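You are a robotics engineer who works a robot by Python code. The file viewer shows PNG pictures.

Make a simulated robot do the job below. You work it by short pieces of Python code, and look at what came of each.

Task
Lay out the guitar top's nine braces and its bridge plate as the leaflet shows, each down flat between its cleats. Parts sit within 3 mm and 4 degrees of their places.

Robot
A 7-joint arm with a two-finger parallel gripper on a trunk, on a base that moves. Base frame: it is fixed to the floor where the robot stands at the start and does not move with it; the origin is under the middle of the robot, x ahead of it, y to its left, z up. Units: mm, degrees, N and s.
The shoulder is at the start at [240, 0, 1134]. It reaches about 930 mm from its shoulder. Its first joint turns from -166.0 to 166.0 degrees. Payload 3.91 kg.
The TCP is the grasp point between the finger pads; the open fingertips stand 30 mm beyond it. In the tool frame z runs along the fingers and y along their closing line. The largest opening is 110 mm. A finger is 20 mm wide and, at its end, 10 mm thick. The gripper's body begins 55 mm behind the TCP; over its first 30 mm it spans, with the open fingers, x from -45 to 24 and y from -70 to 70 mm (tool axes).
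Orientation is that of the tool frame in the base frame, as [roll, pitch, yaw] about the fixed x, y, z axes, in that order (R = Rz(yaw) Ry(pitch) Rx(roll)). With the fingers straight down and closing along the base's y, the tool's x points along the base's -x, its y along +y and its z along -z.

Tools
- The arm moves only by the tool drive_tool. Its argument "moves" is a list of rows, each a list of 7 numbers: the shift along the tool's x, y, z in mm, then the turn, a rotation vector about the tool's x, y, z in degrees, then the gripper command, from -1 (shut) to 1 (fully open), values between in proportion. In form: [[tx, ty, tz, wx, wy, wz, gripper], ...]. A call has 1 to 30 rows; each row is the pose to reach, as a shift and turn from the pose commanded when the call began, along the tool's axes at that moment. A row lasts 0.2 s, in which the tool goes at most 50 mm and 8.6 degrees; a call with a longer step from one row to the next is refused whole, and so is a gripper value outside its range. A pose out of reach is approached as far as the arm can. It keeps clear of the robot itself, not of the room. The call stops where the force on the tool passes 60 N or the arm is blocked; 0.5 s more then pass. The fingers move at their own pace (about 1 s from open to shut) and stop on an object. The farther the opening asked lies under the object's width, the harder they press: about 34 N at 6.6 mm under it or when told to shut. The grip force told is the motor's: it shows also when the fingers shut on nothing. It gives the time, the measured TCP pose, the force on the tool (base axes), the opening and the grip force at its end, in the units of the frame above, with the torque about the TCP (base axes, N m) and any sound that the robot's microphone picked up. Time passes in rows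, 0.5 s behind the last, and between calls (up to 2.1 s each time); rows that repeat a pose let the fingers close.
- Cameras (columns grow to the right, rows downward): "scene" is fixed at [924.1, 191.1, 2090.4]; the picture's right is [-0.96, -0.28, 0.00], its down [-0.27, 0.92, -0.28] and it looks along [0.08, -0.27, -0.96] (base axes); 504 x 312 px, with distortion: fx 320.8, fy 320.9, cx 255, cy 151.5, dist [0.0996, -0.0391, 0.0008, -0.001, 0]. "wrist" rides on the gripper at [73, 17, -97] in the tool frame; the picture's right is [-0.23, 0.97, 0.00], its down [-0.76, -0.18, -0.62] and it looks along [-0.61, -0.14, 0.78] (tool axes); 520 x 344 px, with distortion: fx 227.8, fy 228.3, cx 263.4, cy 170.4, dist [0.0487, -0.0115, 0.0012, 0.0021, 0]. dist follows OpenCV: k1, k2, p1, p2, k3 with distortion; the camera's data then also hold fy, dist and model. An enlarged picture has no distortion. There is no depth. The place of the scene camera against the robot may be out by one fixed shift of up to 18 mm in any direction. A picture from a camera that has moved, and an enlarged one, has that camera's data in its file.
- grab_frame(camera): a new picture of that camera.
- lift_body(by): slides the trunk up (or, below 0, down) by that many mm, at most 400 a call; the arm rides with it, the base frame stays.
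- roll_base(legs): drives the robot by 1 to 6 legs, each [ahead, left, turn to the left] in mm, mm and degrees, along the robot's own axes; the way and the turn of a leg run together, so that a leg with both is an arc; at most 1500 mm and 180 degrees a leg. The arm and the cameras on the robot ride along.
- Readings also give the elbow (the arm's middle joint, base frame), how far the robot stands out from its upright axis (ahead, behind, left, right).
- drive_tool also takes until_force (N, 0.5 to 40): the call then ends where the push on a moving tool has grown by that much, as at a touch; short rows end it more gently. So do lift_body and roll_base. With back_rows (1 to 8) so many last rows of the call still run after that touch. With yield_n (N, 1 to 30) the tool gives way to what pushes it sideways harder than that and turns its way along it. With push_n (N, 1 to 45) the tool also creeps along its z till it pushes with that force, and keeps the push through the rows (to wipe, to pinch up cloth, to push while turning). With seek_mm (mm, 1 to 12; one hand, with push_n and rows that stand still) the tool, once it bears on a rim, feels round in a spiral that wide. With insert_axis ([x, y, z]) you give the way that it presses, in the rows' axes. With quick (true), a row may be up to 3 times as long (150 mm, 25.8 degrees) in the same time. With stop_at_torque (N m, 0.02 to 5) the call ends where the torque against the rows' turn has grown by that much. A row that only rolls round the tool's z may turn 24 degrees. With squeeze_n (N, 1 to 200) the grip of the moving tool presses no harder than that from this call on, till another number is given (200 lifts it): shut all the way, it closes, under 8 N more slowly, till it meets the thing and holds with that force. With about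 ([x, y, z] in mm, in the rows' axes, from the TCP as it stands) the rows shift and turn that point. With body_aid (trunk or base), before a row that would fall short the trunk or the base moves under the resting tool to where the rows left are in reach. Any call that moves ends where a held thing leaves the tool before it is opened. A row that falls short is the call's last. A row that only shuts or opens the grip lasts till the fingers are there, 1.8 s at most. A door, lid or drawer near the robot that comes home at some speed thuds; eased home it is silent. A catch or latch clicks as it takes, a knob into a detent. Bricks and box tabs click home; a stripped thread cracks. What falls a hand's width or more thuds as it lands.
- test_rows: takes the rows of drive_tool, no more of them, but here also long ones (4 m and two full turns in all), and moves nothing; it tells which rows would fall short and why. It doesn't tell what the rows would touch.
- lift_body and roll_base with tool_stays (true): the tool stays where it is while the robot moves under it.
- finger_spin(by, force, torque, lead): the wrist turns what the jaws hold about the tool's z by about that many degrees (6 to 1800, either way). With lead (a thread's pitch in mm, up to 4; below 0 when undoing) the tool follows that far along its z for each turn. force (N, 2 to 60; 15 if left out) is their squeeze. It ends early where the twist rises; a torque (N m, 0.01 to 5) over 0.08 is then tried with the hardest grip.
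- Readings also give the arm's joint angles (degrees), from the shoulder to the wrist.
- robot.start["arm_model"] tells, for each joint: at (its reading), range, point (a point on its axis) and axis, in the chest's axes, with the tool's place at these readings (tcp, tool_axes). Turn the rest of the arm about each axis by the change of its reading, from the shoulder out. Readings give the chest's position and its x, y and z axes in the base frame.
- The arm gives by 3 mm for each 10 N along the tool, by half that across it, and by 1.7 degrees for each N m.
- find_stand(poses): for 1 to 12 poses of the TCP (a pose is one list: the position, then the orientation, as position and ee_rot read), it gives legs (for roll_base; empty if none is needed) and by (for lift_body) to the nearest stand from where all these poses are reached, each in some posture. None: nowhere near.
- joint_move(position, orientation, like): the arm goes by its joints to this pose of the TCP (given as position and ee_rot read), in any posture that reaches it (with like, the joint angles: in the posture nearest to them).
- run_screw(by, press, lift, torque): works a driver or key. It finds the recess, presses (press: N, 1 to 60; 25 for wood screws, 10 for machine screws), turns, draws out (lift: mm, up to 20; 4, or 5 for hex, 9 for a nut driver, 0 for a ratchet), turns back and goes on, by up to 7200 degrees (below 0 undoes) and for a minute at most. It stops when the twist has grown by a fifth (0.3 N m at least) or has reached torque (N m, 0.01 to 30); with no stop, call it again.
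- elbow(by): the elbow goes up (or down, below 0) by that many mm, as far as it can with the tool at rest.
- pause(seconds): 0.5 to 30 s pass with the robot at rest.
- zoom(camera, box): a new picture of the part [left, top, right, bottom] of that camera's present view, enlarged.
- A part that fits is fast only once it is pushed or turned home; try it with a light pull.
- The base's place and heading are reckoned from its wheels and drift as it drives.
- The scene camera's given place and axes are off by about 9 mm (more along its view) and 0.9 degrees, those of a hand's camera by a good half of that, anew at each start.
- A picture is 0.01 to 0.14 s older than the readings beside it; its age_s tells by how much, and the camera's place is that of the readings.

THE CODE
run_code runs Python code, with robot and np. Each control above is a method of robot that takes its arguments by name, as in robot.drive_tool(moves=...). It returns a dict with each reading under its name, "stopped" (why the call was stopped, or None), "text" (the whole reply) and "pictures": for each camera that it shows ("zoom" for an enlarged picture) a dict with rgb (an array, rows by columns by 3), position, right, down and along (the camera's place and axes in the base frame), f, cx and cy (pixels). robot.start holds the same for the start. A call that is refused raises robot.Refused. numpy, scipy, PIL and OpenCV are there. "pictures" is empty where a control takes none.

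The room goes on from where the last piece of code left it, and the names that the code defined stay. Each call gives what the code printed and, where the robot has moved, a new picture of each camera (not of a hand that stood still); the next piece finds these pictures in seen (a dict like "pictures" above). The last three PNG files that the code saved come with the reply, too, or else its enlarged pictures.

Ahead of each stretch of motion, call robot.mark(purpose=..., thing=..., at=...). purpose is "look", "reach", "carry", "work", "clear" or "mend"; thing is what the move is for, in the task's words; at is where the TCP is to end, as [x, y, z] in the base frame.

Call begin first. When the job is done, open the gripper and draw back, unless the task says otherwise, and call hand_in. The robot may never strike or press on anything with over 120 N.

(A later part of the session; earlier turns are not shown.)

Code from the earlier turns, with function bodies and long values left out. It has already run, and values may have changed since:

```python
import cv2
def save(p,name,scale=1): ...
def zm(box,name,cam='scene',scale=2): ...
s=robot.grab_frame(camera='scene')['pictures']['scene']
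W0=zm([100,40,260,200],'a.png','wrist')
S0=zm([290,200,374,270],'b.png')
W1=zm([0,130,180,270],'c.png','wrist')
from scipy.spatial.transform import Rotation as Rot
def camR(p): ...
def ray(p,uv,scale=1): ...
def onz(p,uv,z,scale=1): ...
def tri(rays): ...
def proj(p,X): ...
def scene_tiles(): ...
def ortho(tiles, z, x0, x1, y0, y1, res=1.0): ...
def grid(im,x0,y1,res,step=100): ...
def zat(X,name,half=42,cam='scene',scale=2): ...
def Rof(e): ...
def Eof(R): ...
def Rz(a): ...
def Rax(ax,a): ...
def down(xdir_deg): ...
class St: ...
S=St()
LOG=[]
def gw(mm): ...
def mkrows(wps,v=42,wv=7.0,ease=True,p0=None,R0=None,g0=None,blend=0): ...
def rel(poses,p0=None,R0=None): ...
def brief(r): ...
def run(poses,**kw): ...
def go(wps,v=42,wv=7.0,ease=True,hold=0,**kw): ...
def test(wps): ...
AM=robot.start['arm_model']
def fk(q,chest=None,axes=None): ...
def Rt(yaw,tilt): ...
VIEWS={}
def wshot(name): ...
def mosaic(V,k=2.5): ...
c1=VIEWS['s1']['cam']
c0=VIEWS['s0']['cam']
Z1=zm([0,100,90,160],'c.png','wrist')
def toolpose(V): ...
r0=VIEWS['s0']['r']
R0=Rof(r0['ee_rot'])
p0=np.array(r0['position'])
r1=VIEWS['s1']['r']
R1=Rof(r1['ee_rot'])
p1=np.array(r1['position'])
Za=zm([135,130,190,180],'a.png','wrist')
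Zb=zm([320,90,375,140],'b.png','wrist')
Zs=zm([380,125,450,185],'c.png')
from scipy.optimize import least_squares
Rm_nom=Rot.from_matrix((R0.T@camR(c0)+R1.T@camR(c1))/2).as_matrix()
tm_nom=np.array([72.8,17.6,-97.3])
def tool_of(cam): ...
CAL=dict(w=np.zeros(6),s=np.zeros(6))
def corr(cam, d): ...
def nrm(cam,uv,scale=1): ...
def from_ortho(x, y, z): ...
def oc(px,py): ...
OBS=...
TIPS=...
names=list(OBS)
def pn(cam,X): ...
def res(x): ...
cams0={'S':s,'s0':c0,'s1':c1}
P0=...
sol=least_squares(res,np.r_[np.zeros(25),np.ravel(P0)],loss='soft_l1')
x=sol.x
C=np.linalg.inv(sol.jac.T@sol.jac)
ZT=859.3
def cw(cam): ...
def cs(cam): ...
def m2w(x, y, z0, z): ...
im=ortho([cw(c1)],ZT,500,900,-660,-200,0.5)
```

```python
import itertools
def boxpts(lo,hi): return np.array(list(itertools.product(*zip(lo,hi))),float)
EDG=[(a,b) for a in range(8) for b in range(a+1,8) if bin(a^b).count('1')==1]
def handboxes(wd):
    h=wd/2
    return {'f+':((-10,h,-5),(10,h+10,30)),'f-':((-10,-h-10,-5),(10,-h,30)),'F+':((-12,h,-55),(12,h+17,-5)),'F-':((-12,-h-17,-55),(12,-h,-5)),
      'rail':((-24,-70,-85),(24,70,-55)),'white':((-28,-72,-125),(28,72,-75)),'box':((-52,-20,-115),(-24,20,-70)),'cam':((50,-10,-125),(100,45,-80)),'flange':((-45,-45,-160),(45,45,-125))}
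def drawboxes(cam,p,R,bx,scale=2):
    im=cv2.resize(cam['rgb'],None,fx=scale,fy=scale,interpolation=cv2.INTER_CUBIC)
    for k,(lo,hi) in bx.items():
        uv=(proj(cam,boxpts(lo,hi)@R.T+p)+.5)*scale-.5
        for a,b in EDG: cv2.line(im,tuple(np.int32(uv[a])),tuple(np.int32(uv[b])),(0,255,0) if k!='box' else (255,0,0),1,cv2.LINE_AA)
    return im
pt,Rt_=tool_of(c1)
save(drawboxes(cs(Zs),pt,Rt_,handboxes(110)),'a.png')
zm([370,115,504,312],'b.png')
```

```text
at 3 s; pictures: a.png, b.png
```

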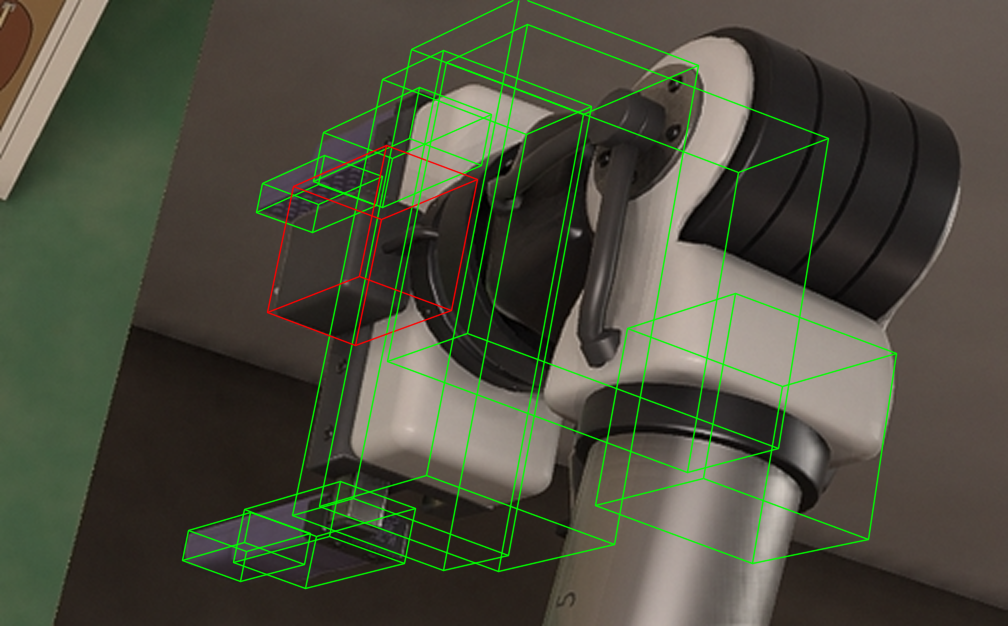

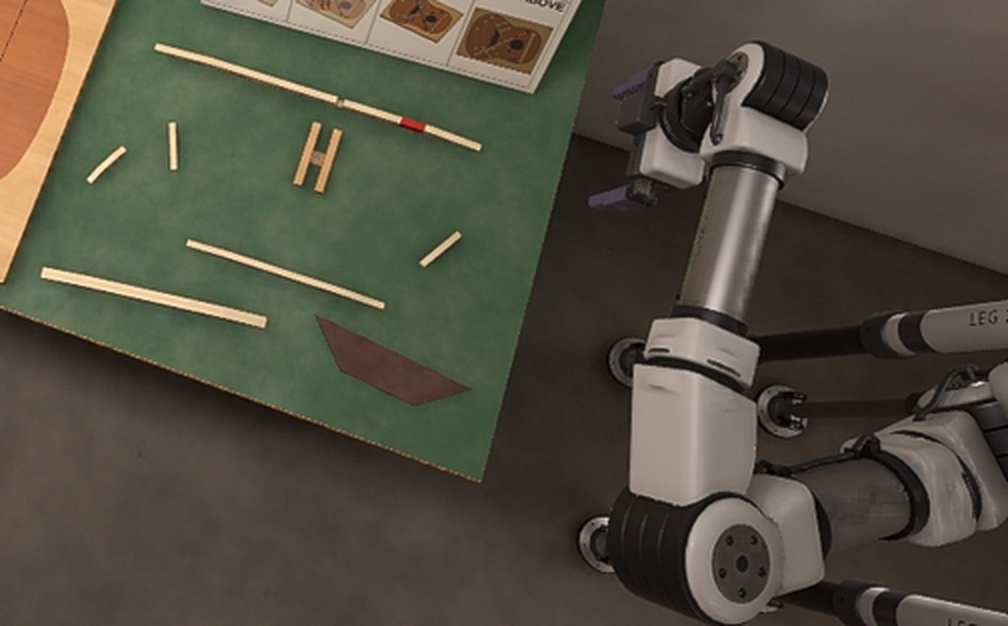

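```python
def handboxes(wd):
    h=wd/2;yb=max(61,h+15)
    return {'f+':((-10,h,-5),(10,h+10,30)),'f-':((-10,-h-10,-5),(10,-h,30)),'F+':((-12,h,-55),(12,h+17,-5)),'F-':((-12,-h-17,-55),(12,-h,-5)),
      'rail':((-24,-yb,-85),(24,yb,-55)),'white':((-25,-62,-120),(25,62,-75)),'box':((-50,-18,-100),(-24,22,-58)),'cam':((50,-10,-125),(100,45,-80)),'flange':((-42,-42,-160),(42,42,-120))}
def surf(lo,hi,step=8):
    g=[np.linspace(a,b,max(2,int((b-a)/step)+1)) for a,b in zip(lo,hi)]
    P=np.array(list(itertools.product(*g)));m=((P==np.array(lo))|(P==np.array(hi))).any(1);return P[m]
ENV=dict(T=np.eye(4))   # robot frame -> room frame (start frame)
def sdbox(P,c,A,h):
    q=np.abs((P-c)@A)-h;return np.linalg.norm(np.maximum(q,0),axis=1)+np.minimum(q.max(1),0)
def obst(P):
    P=P@ENV['T'][:3,:3].T+ENV['T'][:3,3]
    A=Rz(-3.4);d={}
    d['panel']=sdbox(P,np.array([1190,-627-20,1090]),A,np.array([660,20,260]))
    A2=Rz(-0.5)@Rax([1,0,0],-59.5)
    d['leaf']=sdbox(P,np.array([828.5,-386,991]),A2,np.array([212,151,3]))
    d['leafbase']=sdbox(P,np.array([828.5,-405,ZT+1.5]),Rz(-0.5),np.array([212,96,1.5]))
    d['table']=sdbox(P,np.array([1215,-258,ZT-25]),A,np.array([648,370,25]))
    return d
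def clear(p,R,wd,skip=()):
    out={}
    for k,(lo,hi) in handboxes(wd).items():
        for o,d in obst(surf(lo,hi)@R.T+p).items():
            if o not in out or d.min()<out[o][0]: out[o]=(round(float(d.min()),1),k)
    return out
def ikstep(q,p,R,chest,axes,it=25):
    q=np.array(q,float);lo,hi=np.array(AM['range']).T
    for _ in range(it):
        pts,Rc,ax=fk(q,chest,axes)
        e=np.r_[p-pts[7],200*Rot.from_matrix(R@Rc.T).as_rotvec()]
        if np.linalg.norm(e)<0.3:break
        J=np.array([np.r_[np.cross(ax[i],pts[7]-pts[i]),200*ax[i]] for i in range(7)]).T
        dq=J.T@np.linalg.solve(J@J.T+25*np.eye(6),e);q=np.clip(q+np.degrees(np.clip(dq,-.15,.15)),lo,hi)
    return q,np.linalg.norm(e)
def armclear(q,chest,axes):
    pts,Rc,ax=fk(q,chest,axes);out={}
    for k,(a,b,rad) in {'upper':(1,3,65),'fore':(3,5,55),'wrist':(5,6,50)}.items():
        P=pts[a]+np.linspace(0,1,25)[:,None]*(pts[b]-pts[a])
        if k=='wrist': P=np.r_[P,[pts[5]+ax[5]*25,pts[5]-ax[5]*25]]
        for o,d in obst(P).items():
            if o not in out or d.min()-rad<out[o][0]: out[o]=(round(float(d.min()-rad),1),k)
    return out
def checkpath(ps,r=None,verbose=False):
    r=r or S.r;q=np.array(r['joint angles']);ch=np.array(r['chest position']);axs=r['chest axes'];worst={};em=0
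    for i,(p,R,g) in enumerate(ps):
        q,e=ikstep(q,p,R,ch,axs);em=max(em,e)
        for tag,c in (('hand',clear(p,R,(g+1)*55)),('arm',armclear(q,ch,axs))):
            for o,v in c.items():
                if (tag,o) not in worst or v[0]<worst[tag,o][0]: worst[tag,o]=v+(i,)
    print('rows',len(ps),'ik err',round(em,1),'q end',q,'elbow',fk(q,ch,axs)[0][3]);print({f'{a}/{b}':v for (a,b),v in worst.items()});return q
def leanpose(c,xdir,tilt,gap=1.5,zt=None,back=4):
    R=down(xdir)@Rax([0,1,0],-tilt);u=-R[:,0]*[1,1,0];u/=np.linalg.norm(u)
    corner=np.r_[c[:2],(ZT if zt is None else zt)+gap]-back*u
    return corner-R@np.array([10,0,30]),R
F4=np.array([618.4,-545.8])
for tl in (20,25,30,35,40):
    p,R=leanpose(F4,146.1,tl);print(tl,p,R[:,2].round(2).tolist(),clear(p,R,30))
```

```text
20 [ 614.4 -543.1  892.4] [0.28, -0.19, -0.94] {'panel': (-4.9, 'rail'), 'leaf': (56.3, 'flange'), 'leafbase': (22.9, 'f+'), 'table': (1.5, 'f+')}
25 [ 612.1 -541.6  892.2] [0.35, -0.24, -0.91] {'panel': (-0.8, 'rail'), 'leaf': (55.1, 'flange'), 'leafbase': (22.5, 'f+'), 'table': (1.5, 'f+')}
30 [ 609.8 -540.   891.8] [0.42, -0.28, -0.87] {'panel': (3.2, 'rail'), 'leaf': (53.2, 'flange'), 'leafbase': (22.0, 'f+'), 'table': (1.5, 'f+')}
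35 [ 607.6 -538.5  891.1] [0.48, -0.32, -0.82] {'panel': (7.2, 'rail'), 'leaf': (55.1, 'flange'), 'leafbase': (21.6, 'f+'), 'table': (1.5, 'f+')}
40 [ 605.4 -537.1  890.2] [0.53, -0.36, -0.77] {'panel': (11.1, 'rail'), 'leaf': (58.3, 'white'), 'leafbase': (21.1, 'f+'), 'table': (1.5, 'f+')}
at 3 s; pictures: none, as the robot has not moved
```

```python
pg,Rg=leanpose(F4,141,35);print(pg,clear(pg,Rg,30))
pre=pg-55*Rg[:,2]
def Rlean(xdir,tilt): return down(xdir)@Rax([0,1,0],-tilt)
wp=[([540,-330,1025],Rlean(163,20),gw(60)),([548,-450,975],Rlean(148,30),gw(36)),(pre,Rg,gw(32))]
ps=mkrows(wp,v=38)
checkpath(ps+[(pg,Rg,gw(30))])
print(robot.test_rows(moves=rel(ps+[(pg,Rg,gw(30))]))['text'])
```

```text
[ 608.3 -537.6  891.1] {'panel': (12.0, 'rail'), 'leaf': (49.3, 'flange'), 'leafbase': (22.2, 'f+'), 'table': (1.5, 'f+')}
rows 13 ik err 0.2 q end [ 14.3  95.7 106.5  93.3 121.3  63.3  99.1] elbow [ 578.8 -121.7 1159.7]
{'hand/panel': (12.0, 'rail', 12), 'hand/leaf': (31.1, 'white', 9), 'hand/leafbase': (22.2, 'f+', 12), 'hand/table': (1.5, 'f+', 12), 'arm/panel': (49.8, 'wrist', 12), 'arm/leaf': (36.3, 'fore', 12), 'arm/leafbase': (105.0, 'wrist', 12), 'arm/table': (92.5, 'wrist', 12)}
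every row is in reach
at 3 s; pictures: scene, wrist
```

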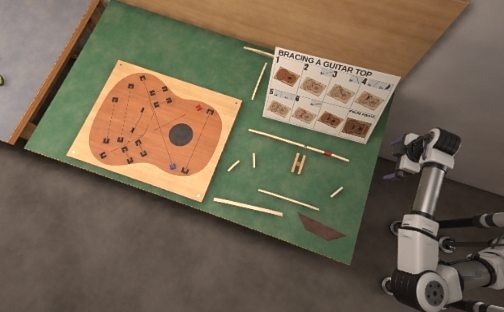

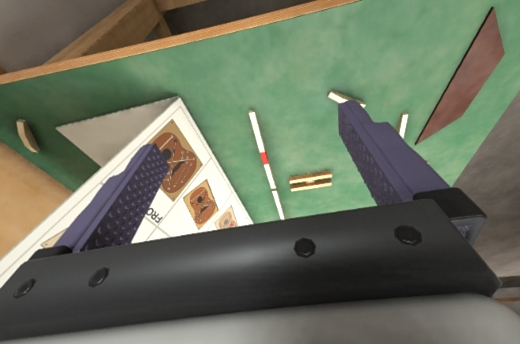

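```python
robot.mark(purpose='reach',thing='the small brace behind the leaflet',at=[float(v) for v in pg])
run(ps)
c2=mosaic(wshot('s2'));save(c2,'a.png')
Zs2=zm([370,60,460,130],'b.png')
```

```text
t 6.1 pos [582.4, -518.0, 934.7] rot [180.0, 34.8, 141.1] F [-0.6, -0.2, -0.6] T [-0.02, 0.03, -0.02] w 31.9 gf 0.2 stop None
   err vs cmd [-1.4 -0.2 -1.5] [0.13, 0.16, 0.1] q [11.6, 100.3, 103.1, 101.0, 117.9, 67.6, 96.6] elb [584.7, -107.2, 1192.5] chest [141.7, 0.1, 1132.5] base [-0.3, 2.0, -0.1]
    ["joints allow a turn about the tool's z of: [80.0, -310.0]"]
at 6 s; pictures: scene, wrist, a.png, b.png
```

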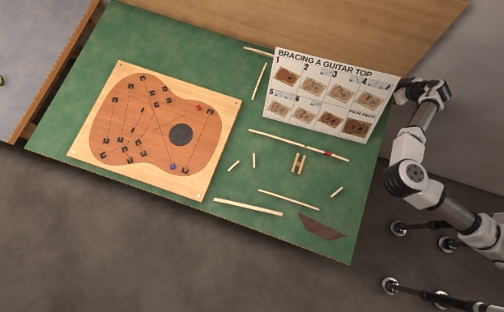

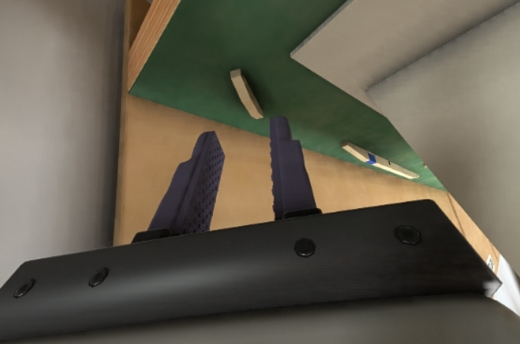

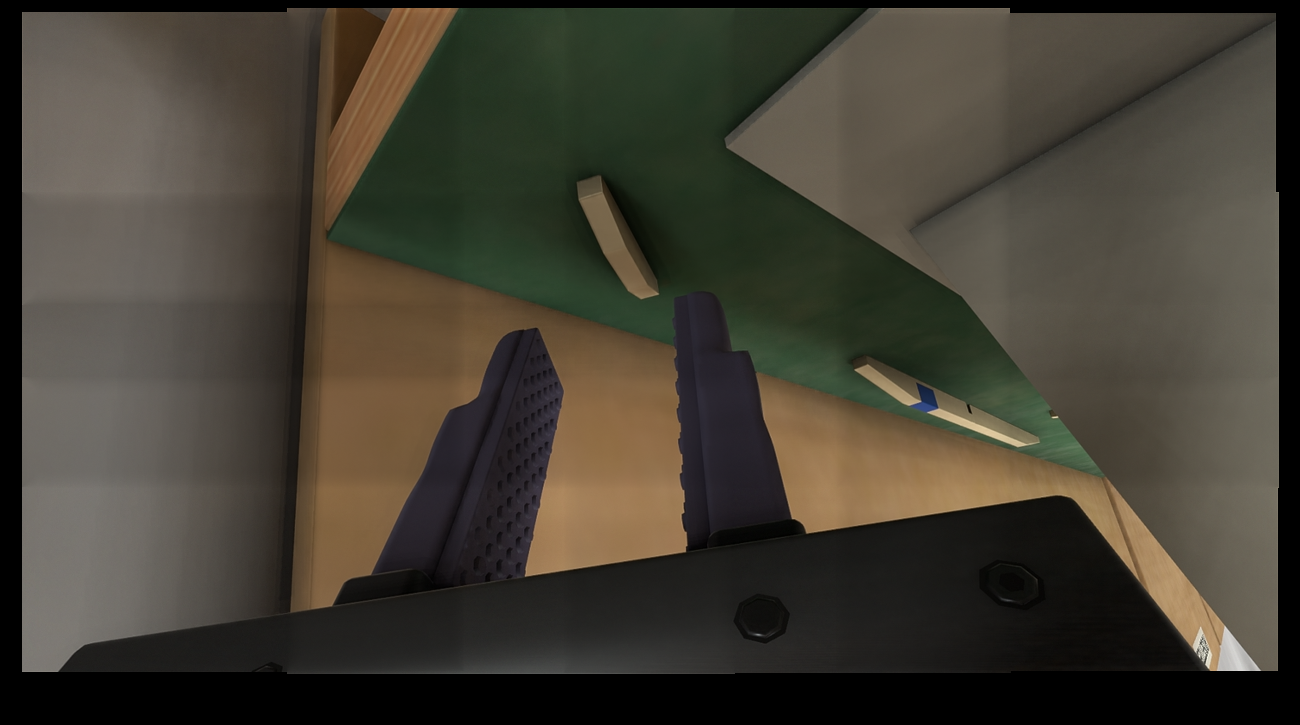

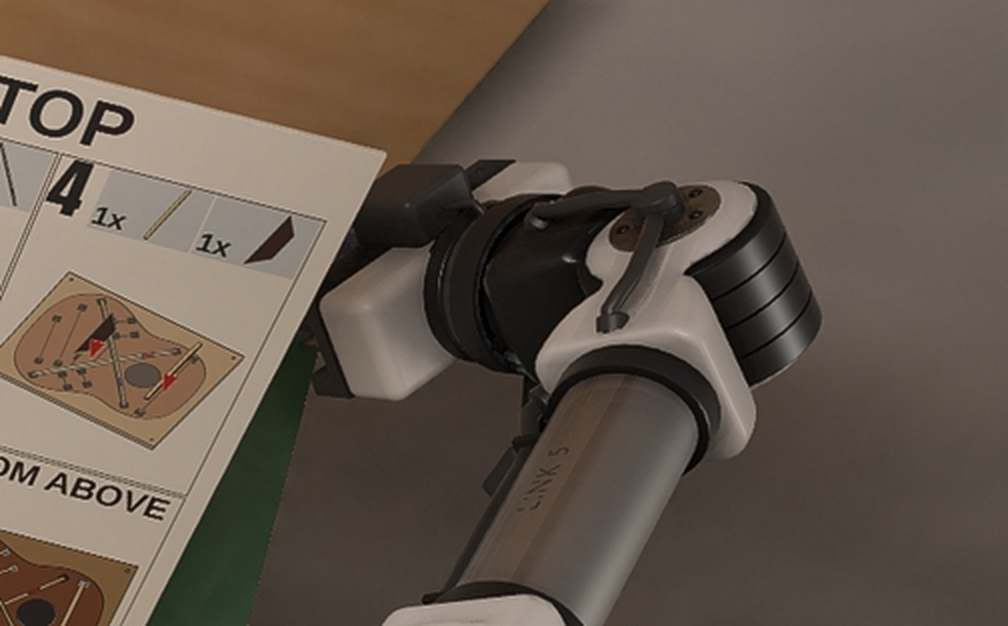

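```python
Z2=zm([205,55,310,125],'a.png','wrist');Z2t=zm([195,105,290,168],'b.png','wrist');Z2b=zm([335,130,430,193],'c.png','wrist')
print(tool_of(c2)[0],Eof(tool_of(c2)[1]))
```

```text
[ 583.8 -517.2  934.6] [179.8  34.8 141.1]
at 6 s; pictures: a.png, b.png, c.png
```

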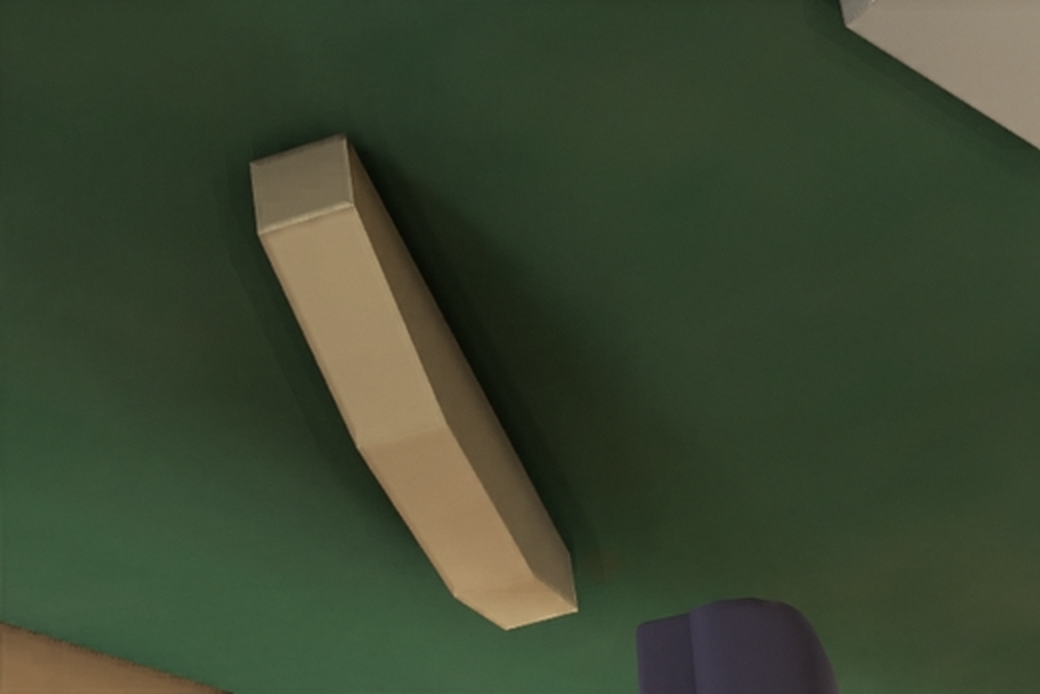

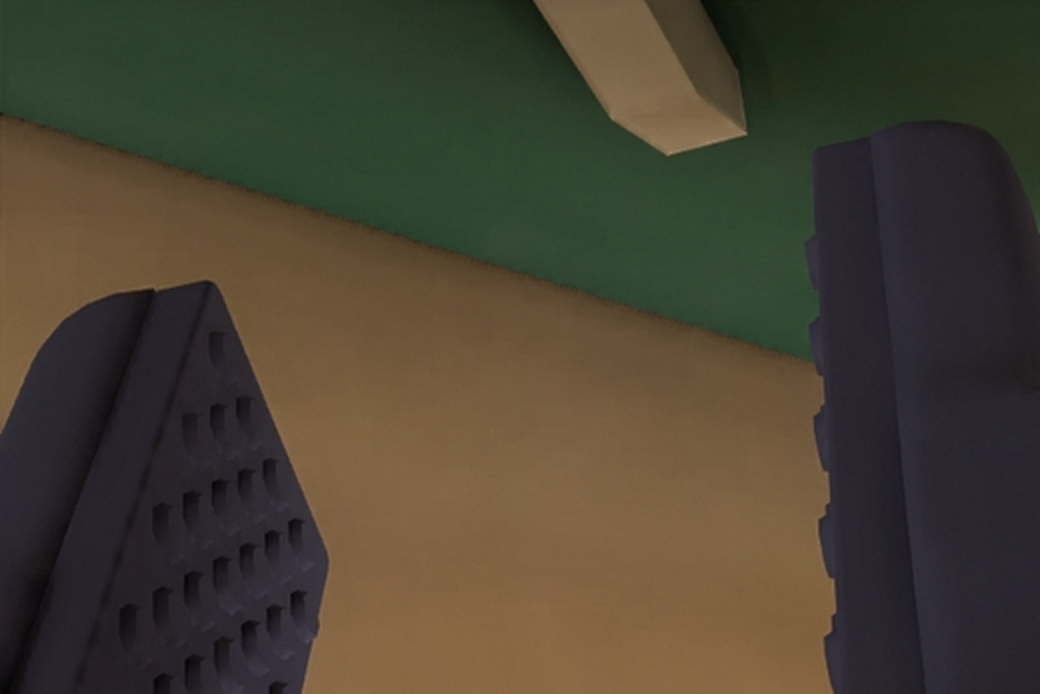

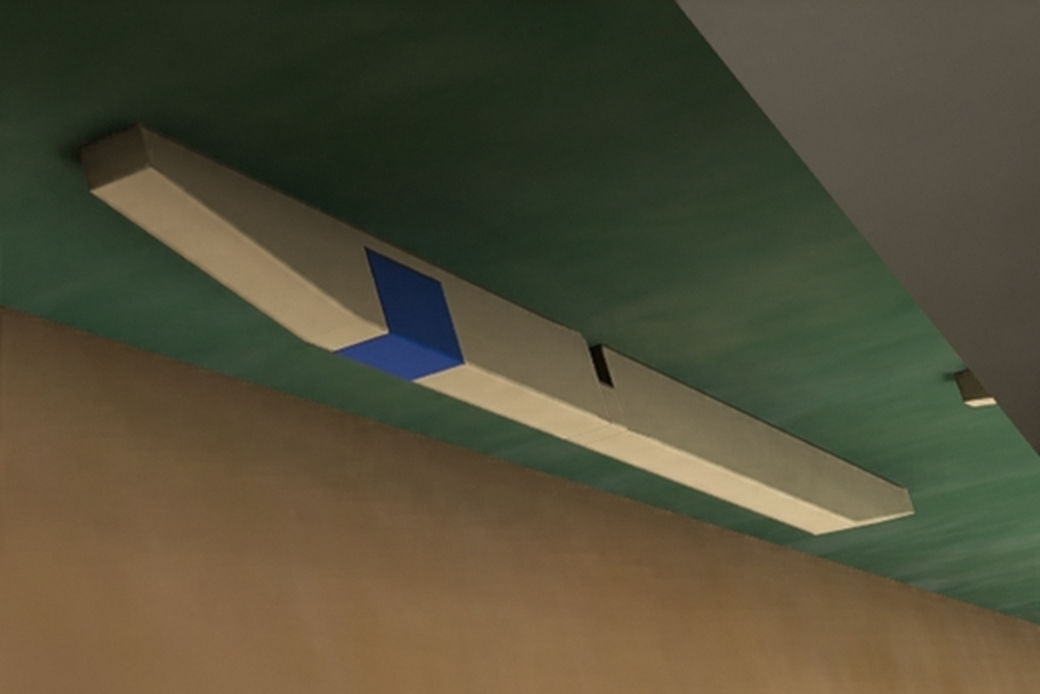

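```python
def add(n,v,uv): OBS.setdefault(n,[]).append((v,uv))
for n,a,b in [('f4a',(223,223),(250,163)),('f4b',(294,238),(346,134)),('f4c',(451,575),(571,554)),('f4d',(191,253),(258,234)),('f4e',(264,266),(354,205)),('f4f',(424,606),(578,610)),('f4g',(364,597),(507,629)),('f4h',(214,396),(358,446)),('f4i',(284,531),(455,596)),('lb',(621,328),(846,25))]:
    add(n,'s1',nrm(Z1,a,2));add(n,'s2',nrm(Z2,b,2))
TIPS=[((10,-1,109.7),nrm(Za,(412,180),2)),((-10,-1,109.7),nrm(Za,(622,512),2)),((10,1,109.7),nrm(Zb,(390,182),2)),((-10,1,109.7),nrm(Zb,(406,634),2)),
      ((10,-1,31.9),nrm(Z2t,(211,279),2)),((-10,-1,31.9),nrm(Z2t,(330,560),2)),((10,1,31.9),nrm(Z2t,(812,149),2))]
ZC={'pl1':'hp','pl2':'hp','pl3':'hp','pl4':'hp','tc':0,'speck':0,'f4a':0,'f4b':0,'f4c':0,'f4d':'he','f4e':'he','f4f':'he','f4g':'he','fbA':'he','fbB':'he','fbC':'he','red_a':'he','red_b':'he'}
def BA(views,sp=0.5,sr=0.06,verbose=True):
    names=list(OBS);nv=len(views);base={v:VIEWS[v]['cam'] for v in views};base['S']=s
    def res(x):
        dw,ds,e,zt,hp,he,ez=x[:6],x[6:12],x[12],x[13],x[14],x[15],x[16];dv=x[17:17+6*nv].reshape(-1,6);P=x[17+6*nv:].reshape(-1,3)
        cams={v:corr(corr(base[v],d),dw) for v,d in zip(views,dv)};cams['S']=corr(s,ds)
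        r=[dw[:3]/5,dw[3:]/0.4,ds[:3]/10,ds[3:]/0.6,[(e-0.8)/1.0,(hp-3)/1,(he-6)/1,ez/0.5],dv[:,:3]/sp,dv[:,3:]/sr]
        for n,X in zip(names,P):
            for v,uv in OBS[n]: r.append((pn(cams[v],X)-uv)/(0.0004 if v=='S' else 0.0015))
            if n in ZC: r.append([(X[2]-zt-{'hp':hp,'he':he}.get(ZC[n],ZC[n]))/0.2])
        pt,Rt_=tool_of(c1);cw_=corr(c1,dw)
        for (sx,sy,wd),uv in TIPS: r.append((pn(cw_,pt+Rt_@np.array([sx,sy*(wd/2+e),30+ez]))-uv)/0.003)
        return np.concatenate([np.ravel(a) for a in r])
    P0=[tri([(base[v]['position'],(lambda d:d/np.linalg.norm(d))(camR(base[v])@np.r_[uv,1])) for v,uv in OBS[n]])[0] for n in names]
    sol=least_squares(res,np.r_[CAL['w'],CAL['s'],1,ZT,3,6,0,np.zeros(6*nv),np.ravel(P0)],loss='soft_l1');x=sol.x
    sd=np.sqrt(np.diag(np.linalg.inv(sol.jac.T@sol.jac)))
    print(np.round(x[:17],2).tolist());print(np.round(sd[:17],2).tolist());print(np.round(x[17:17+6*nv].reshape(-1,6),2).tolist(),sol.cost,np.abs(sol.fun).max())
    return x,dict(zip(names,x[17+6*nv:].reshape(-1,3)))
x,PT=BA(['s0','s1','s2'])
for n in PT:
    if n[:2] in('f4','lb'):print(n,PT[n])
CAL['w']=x[:6].copy();CAL['s']=x[6:12].copy();ZT=x[13]
print('wall',onz(cw(c2),(330,238),ZT),onz(cw(Z2t),(400,237),ZT,2),onz(cw(Z2b),(0,306),ZT,2),onz(cw(Z2b),(600,490),ZT,2))
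print('blue',onz(cw(Z2b),(80,147),ZT,2),onz(cw(Z2b),(139,124),ZT,2),onz(cw(Z2b),(581,333),ZT,2),onz(cw(Z2b),(603,344),ZT,2),onz(cw(Z2b),(907,488),ZT,2))
print('prop',onz(cw(c2),(910,230),ZT+3),onz(cw(c2),(1275,20),ZT+3),onz(cw(c2),(961,296),ZT+3))
```

```text
[9.21, -1.05, 5.43, 0.07, 0.36, 0.1, 2.5, -3.68, 13.34, 0.21, -0.18, 0.32, 0.85, 859.2, 3.6, 5.75, 0.01]
[0.29, 0.64, 1.05, 0.2, 0.09, 0.1, 7.3, 7.11, 3.35, 0.31, 0.34, 0.17, 0.32, 1.31, 0.58, 0.46, 0.49]
[[-0.0, -0.16, -0.11, 0.01, -0.01, 0.02], [0.16, 0.1, 0.24, -0.0, 0.01, -0.0], [-0.12, 0.12, 0.01, -0.01, -0.0, -0.0]] 17.06326076910227 2.2776476628944367
f4a [ 593.4 -531.2  859.2]
f4b [ 597.4 -525.5  859.2]
f4c [ 645.4 -557.9  859.2]
f4d [ 593.5 -531.4  865. ]
f4e [ 597.5 -525.6  865. ]
f4f [ 645.4 -558.2  865. ]
f4g [ 641.8 -563.9  864.9]
f4h [ 607.8 -540.8  871.1]
f4i [ 626.9 -553.8  871.2]
lb [ 617.5 -498.   862. ]
wall [ 545.8 -586.8  859.2] [ 635.2 -593.6  859.2] [ 837.5 -605.9  859.2] [1098.  -621.8  859.2]
blue [ 793.8 -566.4  859.2] [ 794.8 -558.9  859.2] [ 961.6 -572.1  859.2] [ 973.7 -573.1  859.2] [1200.8 -591.2  859.2]
prop [ 700.1 -488.2  862.2] [ 700.7 -399.2  862.2] [ 770.7 -499.3  862.2]
at 6 s; pictures: none, as the robot has not moved
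```

```python
def here():
    c=robot.grab_frame(camera='wrist')['pictures']['wrist'];return tool_of(c)
def bias():
    p,R=here();return p-S.p,R@S.R.T
F4=np.array([619.5,-544.8])
pg,Rg=leanpose(F4,141,35,gap=2.0,back=5)
b,_=bias();print(b,clear(pg,Rg,30))
r=go([(pg-b,Rg,gw(28))],v=14,until_force=5)
print(here()[0],pg)
if not r['stopped']:
    run([(S.p,S.R,-1)])
save(mosaic(wshot('s3')),'a.png')
```

```text
[ 0.1  0.6 -1.6] {'panel': (13.7, 'rail'), 'leaf': (47.8, 'flange'), 'leafbase': (20.8, 'f+'), 'table': (2.0, 'f+')}
t 8.7 pos [609.1, -535.2, 891.8] rot [179.9, 34.7, 141.1] F [-0.5, -0.5, -0.1] T [0.02, 0.01, -0.03] w 27.9 gf 0.1 stop None
   err vs cmd [ 0.6  1.4 -1.3] [0.25, 0.18, 0.16] q [14.3, 96.2, 106.6, 93.6, 120.7, 63.5, 98.9] elb [582.1, -123.3, 1164.5] chest [141.7, 0.1, 1132.5] base [-0.3, 2.0, -0.1]
    ["joints allow a turn about the tool's z of: [80.0, -310.0]"]
[ 607.9 -535.4  892.3] [ 608.6 -536.   891.5]
t 9.4 pos [609.1, -534.9, 891.7] rot [-179.8, 35.1, 141.4] F [0.3, 0.1, 0.3] T [0.0, 0.01, -0.01] w 0.0 gf 26.3 stop None
   err vs cmd [ 0.6  1.7 -1.4] [-0.19, 0.02, 0.29] q [14.1, 96.1, 106.6, 94.0, 121.3, 63.3, 98.4] elb [580.9, -118.1, 1164.5] chest [141.7, 0.1, 1132.5] base [-0.3, 2.0, -0.1]
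    ['mean force: [-0.34, 0.06, -0.34]', "joints allow a turn about the tool's z of: [80.0, -310.0]"]
at 9 s; pictures: scene, wrist, a.png
```

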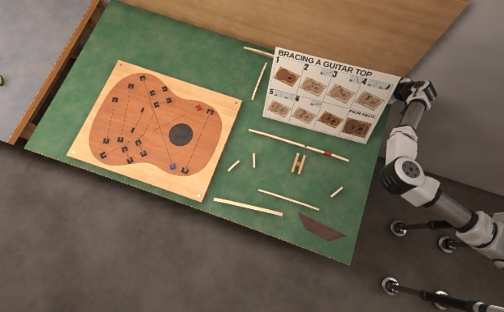

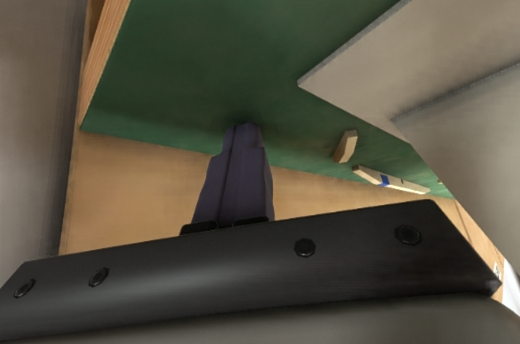

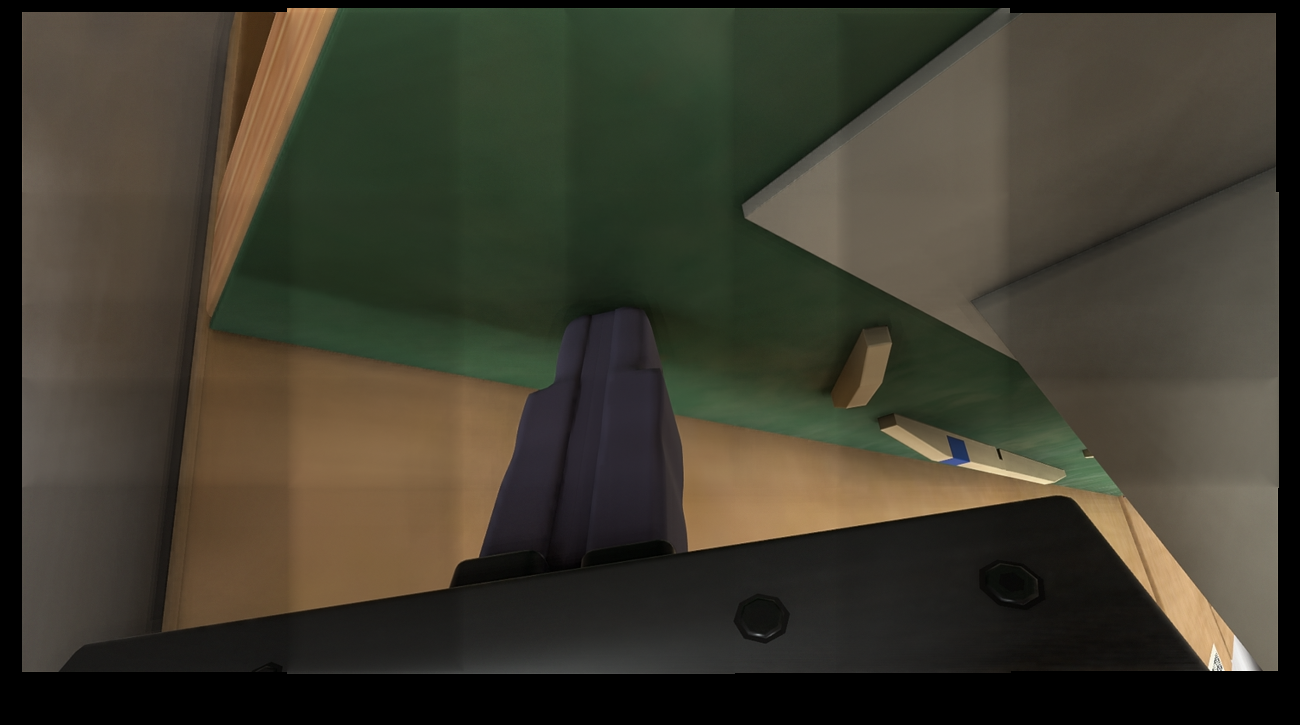

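```python
print(LOG[-2]['pictures'].keys(),LOG[-1]['text'])
pb=LOG[-2]['pictures'].get('wrist')
if pb is not None: save(pb['rgb'][60:220,160:400],'a.png',4)
Z3=zm([315,115,390,175],'b.png','wrist')
Z3t=zm([205,105,280,160],'c.png','wrist')
```

```text
dict_keys([]) t: 9.4
position: [609.1, -534.9, 891.7]
ee_rot: [-179.8, 35.1, 141.4]
contact_force: [0.3, 0.1, 0.3]
mean force: [-0.34, 0.06, -0.34]
ft_torque: [0.0, 0.01, -0.01]
width: 0.0
grasp_force: 26.3
joint angles: [14.1, 96.1, 106.6, 94.0, 121.3, 63.3, 98.4]
elbow: [580.9, -118.1, 1164.5]
joints allow a turn about the tool's z of: [80.0, -310.0]
trunk travel left (down, up): [-649.0, 33.0]
robot x, y, heading: [-0.3, 2.0, -0.1]
stands out: [645.0, 340.0, 340.0, 571.0]
chest position: [141.7, 0.1, 1132.5]
chest axes: [[1.0, 0.0, 0.0], [0.0, 1.0, 0.0], [0.0, 0.0, 1.0]]
at 9 s; pictures: b.png, c.png
```

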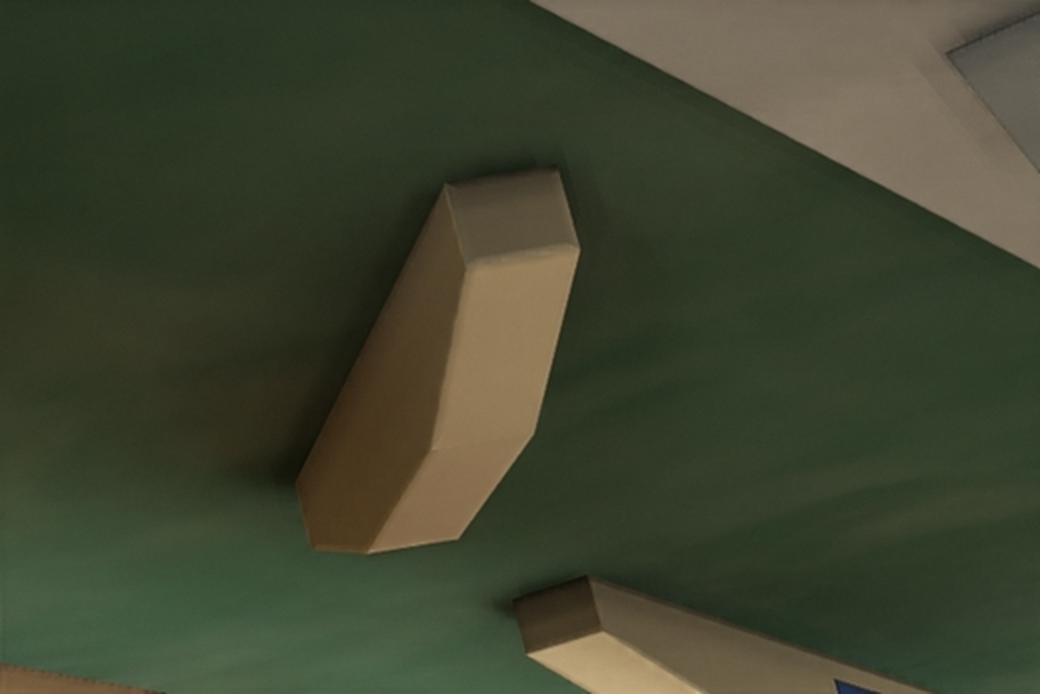

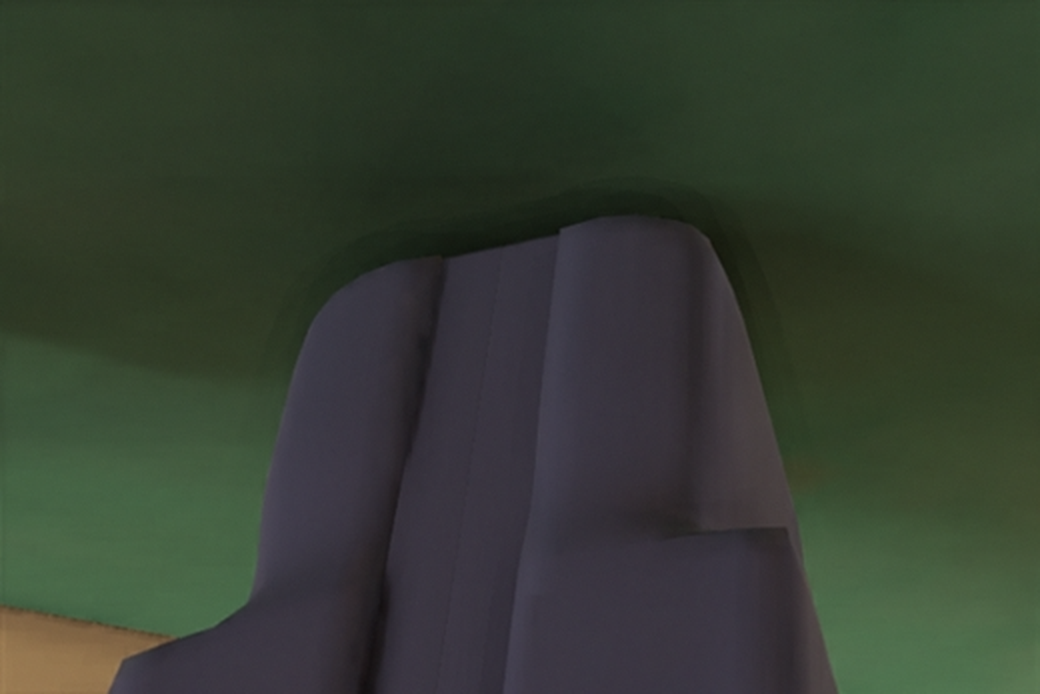

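```python
a=onz(cw(Z3),(447,183),ZT,2);b_=onz(cw(Z3),(558,167),ZT,2);c_=onz(cw(Z3),(296,483),ZT,2)
print(a,b_,c_,np.linalg.norm(a-b_),np.linalg.norm(a-c_),np.degrees(np.arctan2(*(c_-a)[1::-1])))
print(onz(cw(Z3),(467,267),ZT+6,2),onz(cw(Z3),(580,249),ZT+6,2),onz(cw(Z3),(313,548),ZT+6,2),onz(cw(Z3),(435,449),ZT+12,2),onz(cw(Z3),(370,553),ZT+12,2))
c3=VIEWS['s3']['cam']
print('lb',onz(cw(c3),(744,217),ZT+3),onz(cw(c3),(742,205),ZT),'blue',onz(cw(Z3),(514,601),ZT,2),onz(cw(Z3),(588,575),ZT,2))
p3,R3=tool_of(c3);print(p3,p3+R3@np.array([10,0,30]))
print(proj(cw(Z3t),p3+R3@np.array([10,0,30]))*2+.5)
```

```text
[ 692.4 -515.7  859.2] [ 697.5 -510.8  859.2] [ 734.5 -554.2  859.2] 7.087583200546359 57.034067541572554 -42.48285752724741
[ 692.  -515.6  865.2] [ 696.9 -510.6  865.2] [ 734.1 -553.9  865.2] [ 704.8 -527.   871.2] [ 721.8 -542.4  871.2]
lb [ 617.2 -497.6  862.2] [ 617.6 -497.8  859.2] blue [ 792.5 -566.1  859.2] [ 792.4 -558.   859.2]
[ 608.4 -534.3  891.5] [ 615.4 -540.   861.2]
[[503.9 243.9]]
at 9 s; pictures: none, as the robot has not moved
```

```python
def obst(P):
    P=P@ENV['T'][:3,:3].T+ENV['T'][:3,3]
    A=Rz(-3.5);d={}
    d['panel']=sdbox(P,np.array([1190,-627-20,1090]),A,np.array([660,20,260]))
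    d['roomwall']=sdbox(P,np.array([0,-570-20,1000]),A,np.array([1500,20,1000]))
    A2=Rz(-0.5)@Rax([1,0,0],-59.5)
    d['leaf']=sdbox(P,np.array([828.5,-386,991]),A2,np.array([212,151,3]))
    d['leafbase']=sdbox(P,np.array([828.5,-405,ZT+1.5]),Rz(-0.5),np.array([212,95,1.5]))
    pr=sdbox(P,np.array([828.5,-400,ZT+130]),Rz(-0.5),np.array([129,89,130]))
    d['prop']=np.maximum(pr,(P-np.array([828.5,-386,991]))@A2[:,2])
    d['table']=sdbox(P,np.array([1215,-258,ZT-25]),Rz(-3.5),np.array([648,370,25]))
    return d
print((Rz(-0.5)@Rax([1,0,0],-59.5))[:,2])
F4=np.array([715.8,-532.6]);F4d=-42.5
HP={k:surf(lo,hi,12) for k,(lo,hi) in handboxes(24).items()}
HP['wristJ']=None
def hclear(p,R):
    out={}
    for k,P in HP.items():
        if P is None:
            dd={o:d-58 for o,d in obst((p-205*R[:,2])[None]).items()}
        else: dd=obst(P@R.T+p)
        for o,d in dd.items():
            if k[0] in 'fF' and len(k)==2 and o in('table','leafbase'):continue
            if o not in out or d.min()<out[o][0]: out[o]=(round(float(d.min()),1),k)
    return out
res_=[]
for xd in range(120,185,5):
    for tl in range(20,66,5):
        for ro in (-20,-10,0,10,20):
            R=down(xd)@Rax([1,0,0],ro)@Rax([0,1,0],-tl)
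            u=np.r_[np.cos(np.radians(F4d)),np.sin(np.radians(F4d)),0]
            p=np.r_[F4,ZT+1.5]-6*u-R@np.array([10,0,30])
            c=hclear(p,R);m=min(c.items(),key=lambda t:t[1][0])
            res_.append((m[1][0],xd,tl,ro,m))
res_.sort(key=lambda t:-t[0])
for t in res_[:25]:print(t)
print()
for t in [t for t in res_ if t[3]==0][:12]:print(t)
```

```text
[0.  0.9 0.5]
(9.0, 170, 45, 0, ('prop', (9.0, 'F+')))
(8.3, 175, 45, 0, ('panel', (8.3, 'white')))
(8.1, 175, 40, 0, ('panel', (8.1, 'white')))
(6.6, 165, 45, 0, ('prop', (6.6, 'rail')))
(5.8, 160, 45, -10, ('prop', (5.8, 'rail')))
(5.1, 170, 40, 0, ('prop', (5.1, 'rail')))
(5.1, 180, 45, 10, ('prop', (5.1, 'F+')))
(4.3, 150, 45, -20, ('prop', (4.3, 'rail')))
(3.3, 160, 50, 0, ('table', (3.3, 'cam')))
(3.3, 165, 50, 0, ('table', (3.3, 'cam')))
(3.3, 170, 50, 0, ('table', (3.3, 'cam')))
(3.3, 175, 50, 0, ('table', (3.3, 'cam')))
(3.0, 175, 35, 0, ('prop', (3.0, 'rail')))
(3.0, 175, 45, 10, ('prop', (3.0, 'F+')))
(2.5, 150, 40, -20, ('prop', (2.5, 'rail')))
(2.2, 165, 45, -10, ('panel', (2.2, 'white')))
(1.5, 150, 50, -10, ('table', (1.5, 'cam')))
(1.5, 155, 50, -10, ('table', (1.5, 'cam')))
(1.5, 160, 50, -10, ('table', (1.5, 'cam')))
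(1.5, 165, 50, -10, ('table', (1.5, 'cam')))
(1.4, 155, 45, -20, ('panel', (1.4, 'white')))
(1.1, 155, 50, 0, ('prop', (1.1, 'rail')))
(1.1, 180, 35, 0, ('panel', (1.1, 'white')))
(1.0, 145, 40, -20, ('prop', (1.0, 'rail')))
(1.0, 155, 45, -10, ('prop', (1.0, 'rail')))

(9.0, 170, 45, 0, ('prop', (9.0, 'F+')))
(8.3, 175, 45, 0, ('panel', (8.3, 'white')))
(8.1, 175, 40, 0, ('panel', (8.1, 'white')))
(6.6, 165, 45, 0, ('prop', (6.6, 'rail')))
(5.1, 170, 40, 0, ('prop', (5.1, 'rail')))
(3.3, 160, 50, 0, ('table', (3.3, 'cam')))
(3.3, 165, 50, 0, ('table', (3.3, 'cam')))
(3.3, 170, 50, 0, ('table', (3.3, 'cam')))
(3.3, 175, 50, 0, ('table', (3.3, 'cam')))
(3.0, 175, 35, 0, ('prop', (3.0, 'rail')))
(1.1, 155, 50, 0, ('prop', (1.1, 'rail')))
(1.1, 180, 35, 0, ('panel', (1.1, 'white')))
at 9 s; pictures: none, as the robot has not moved
```

```python
def onplane(cam,uv,n,d0,scale=1):
    o,d=ray(cam,uv,scale);n=np.array(n,float);return o+d*(d0-o@n)/(d@n)
for uv in [(910,230),(961,296),(1055,415),(1105,478),(1225,626),(1260,670)]: print('s2',onplane(cw(c2),uv,[1,0,0],700.3))
for uv in [(972,301),(1018,361),(1090,455),(1122,497),(1232,636)]: print('s3',onplane(cw(c3),uv,[1,0,0],700.3))
Zp=zm([330,50,520,300],'a.png','wrist')
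Zq=zm([430,200,520,310],'b.png','wrist')
Zr=zm([380,70,450,150],'c.png')
```

```text
s2 [ 700.3 -488.3  862.1]
s2 [ 700.3 -479.8  892.3]
s2 [ 700.3 -467.   936.8]
s2 [ 700.3 -461.4  956.1]
s2 [ 700.3 -450.1  993.5]
s2 [ 700.3 -447.4 1002.9]
s3 [ 700.3 -488.3  862.1]
s3 [ 700.3 -482.7  882.2]
s3 [ 700.3 -475.3  909. ]
s3 [ 700.3 -472.4  919.4]
s3 [ 700.3 -463.7  948.9]
at 9 s; pictures: a.png, b.png, c.png
```

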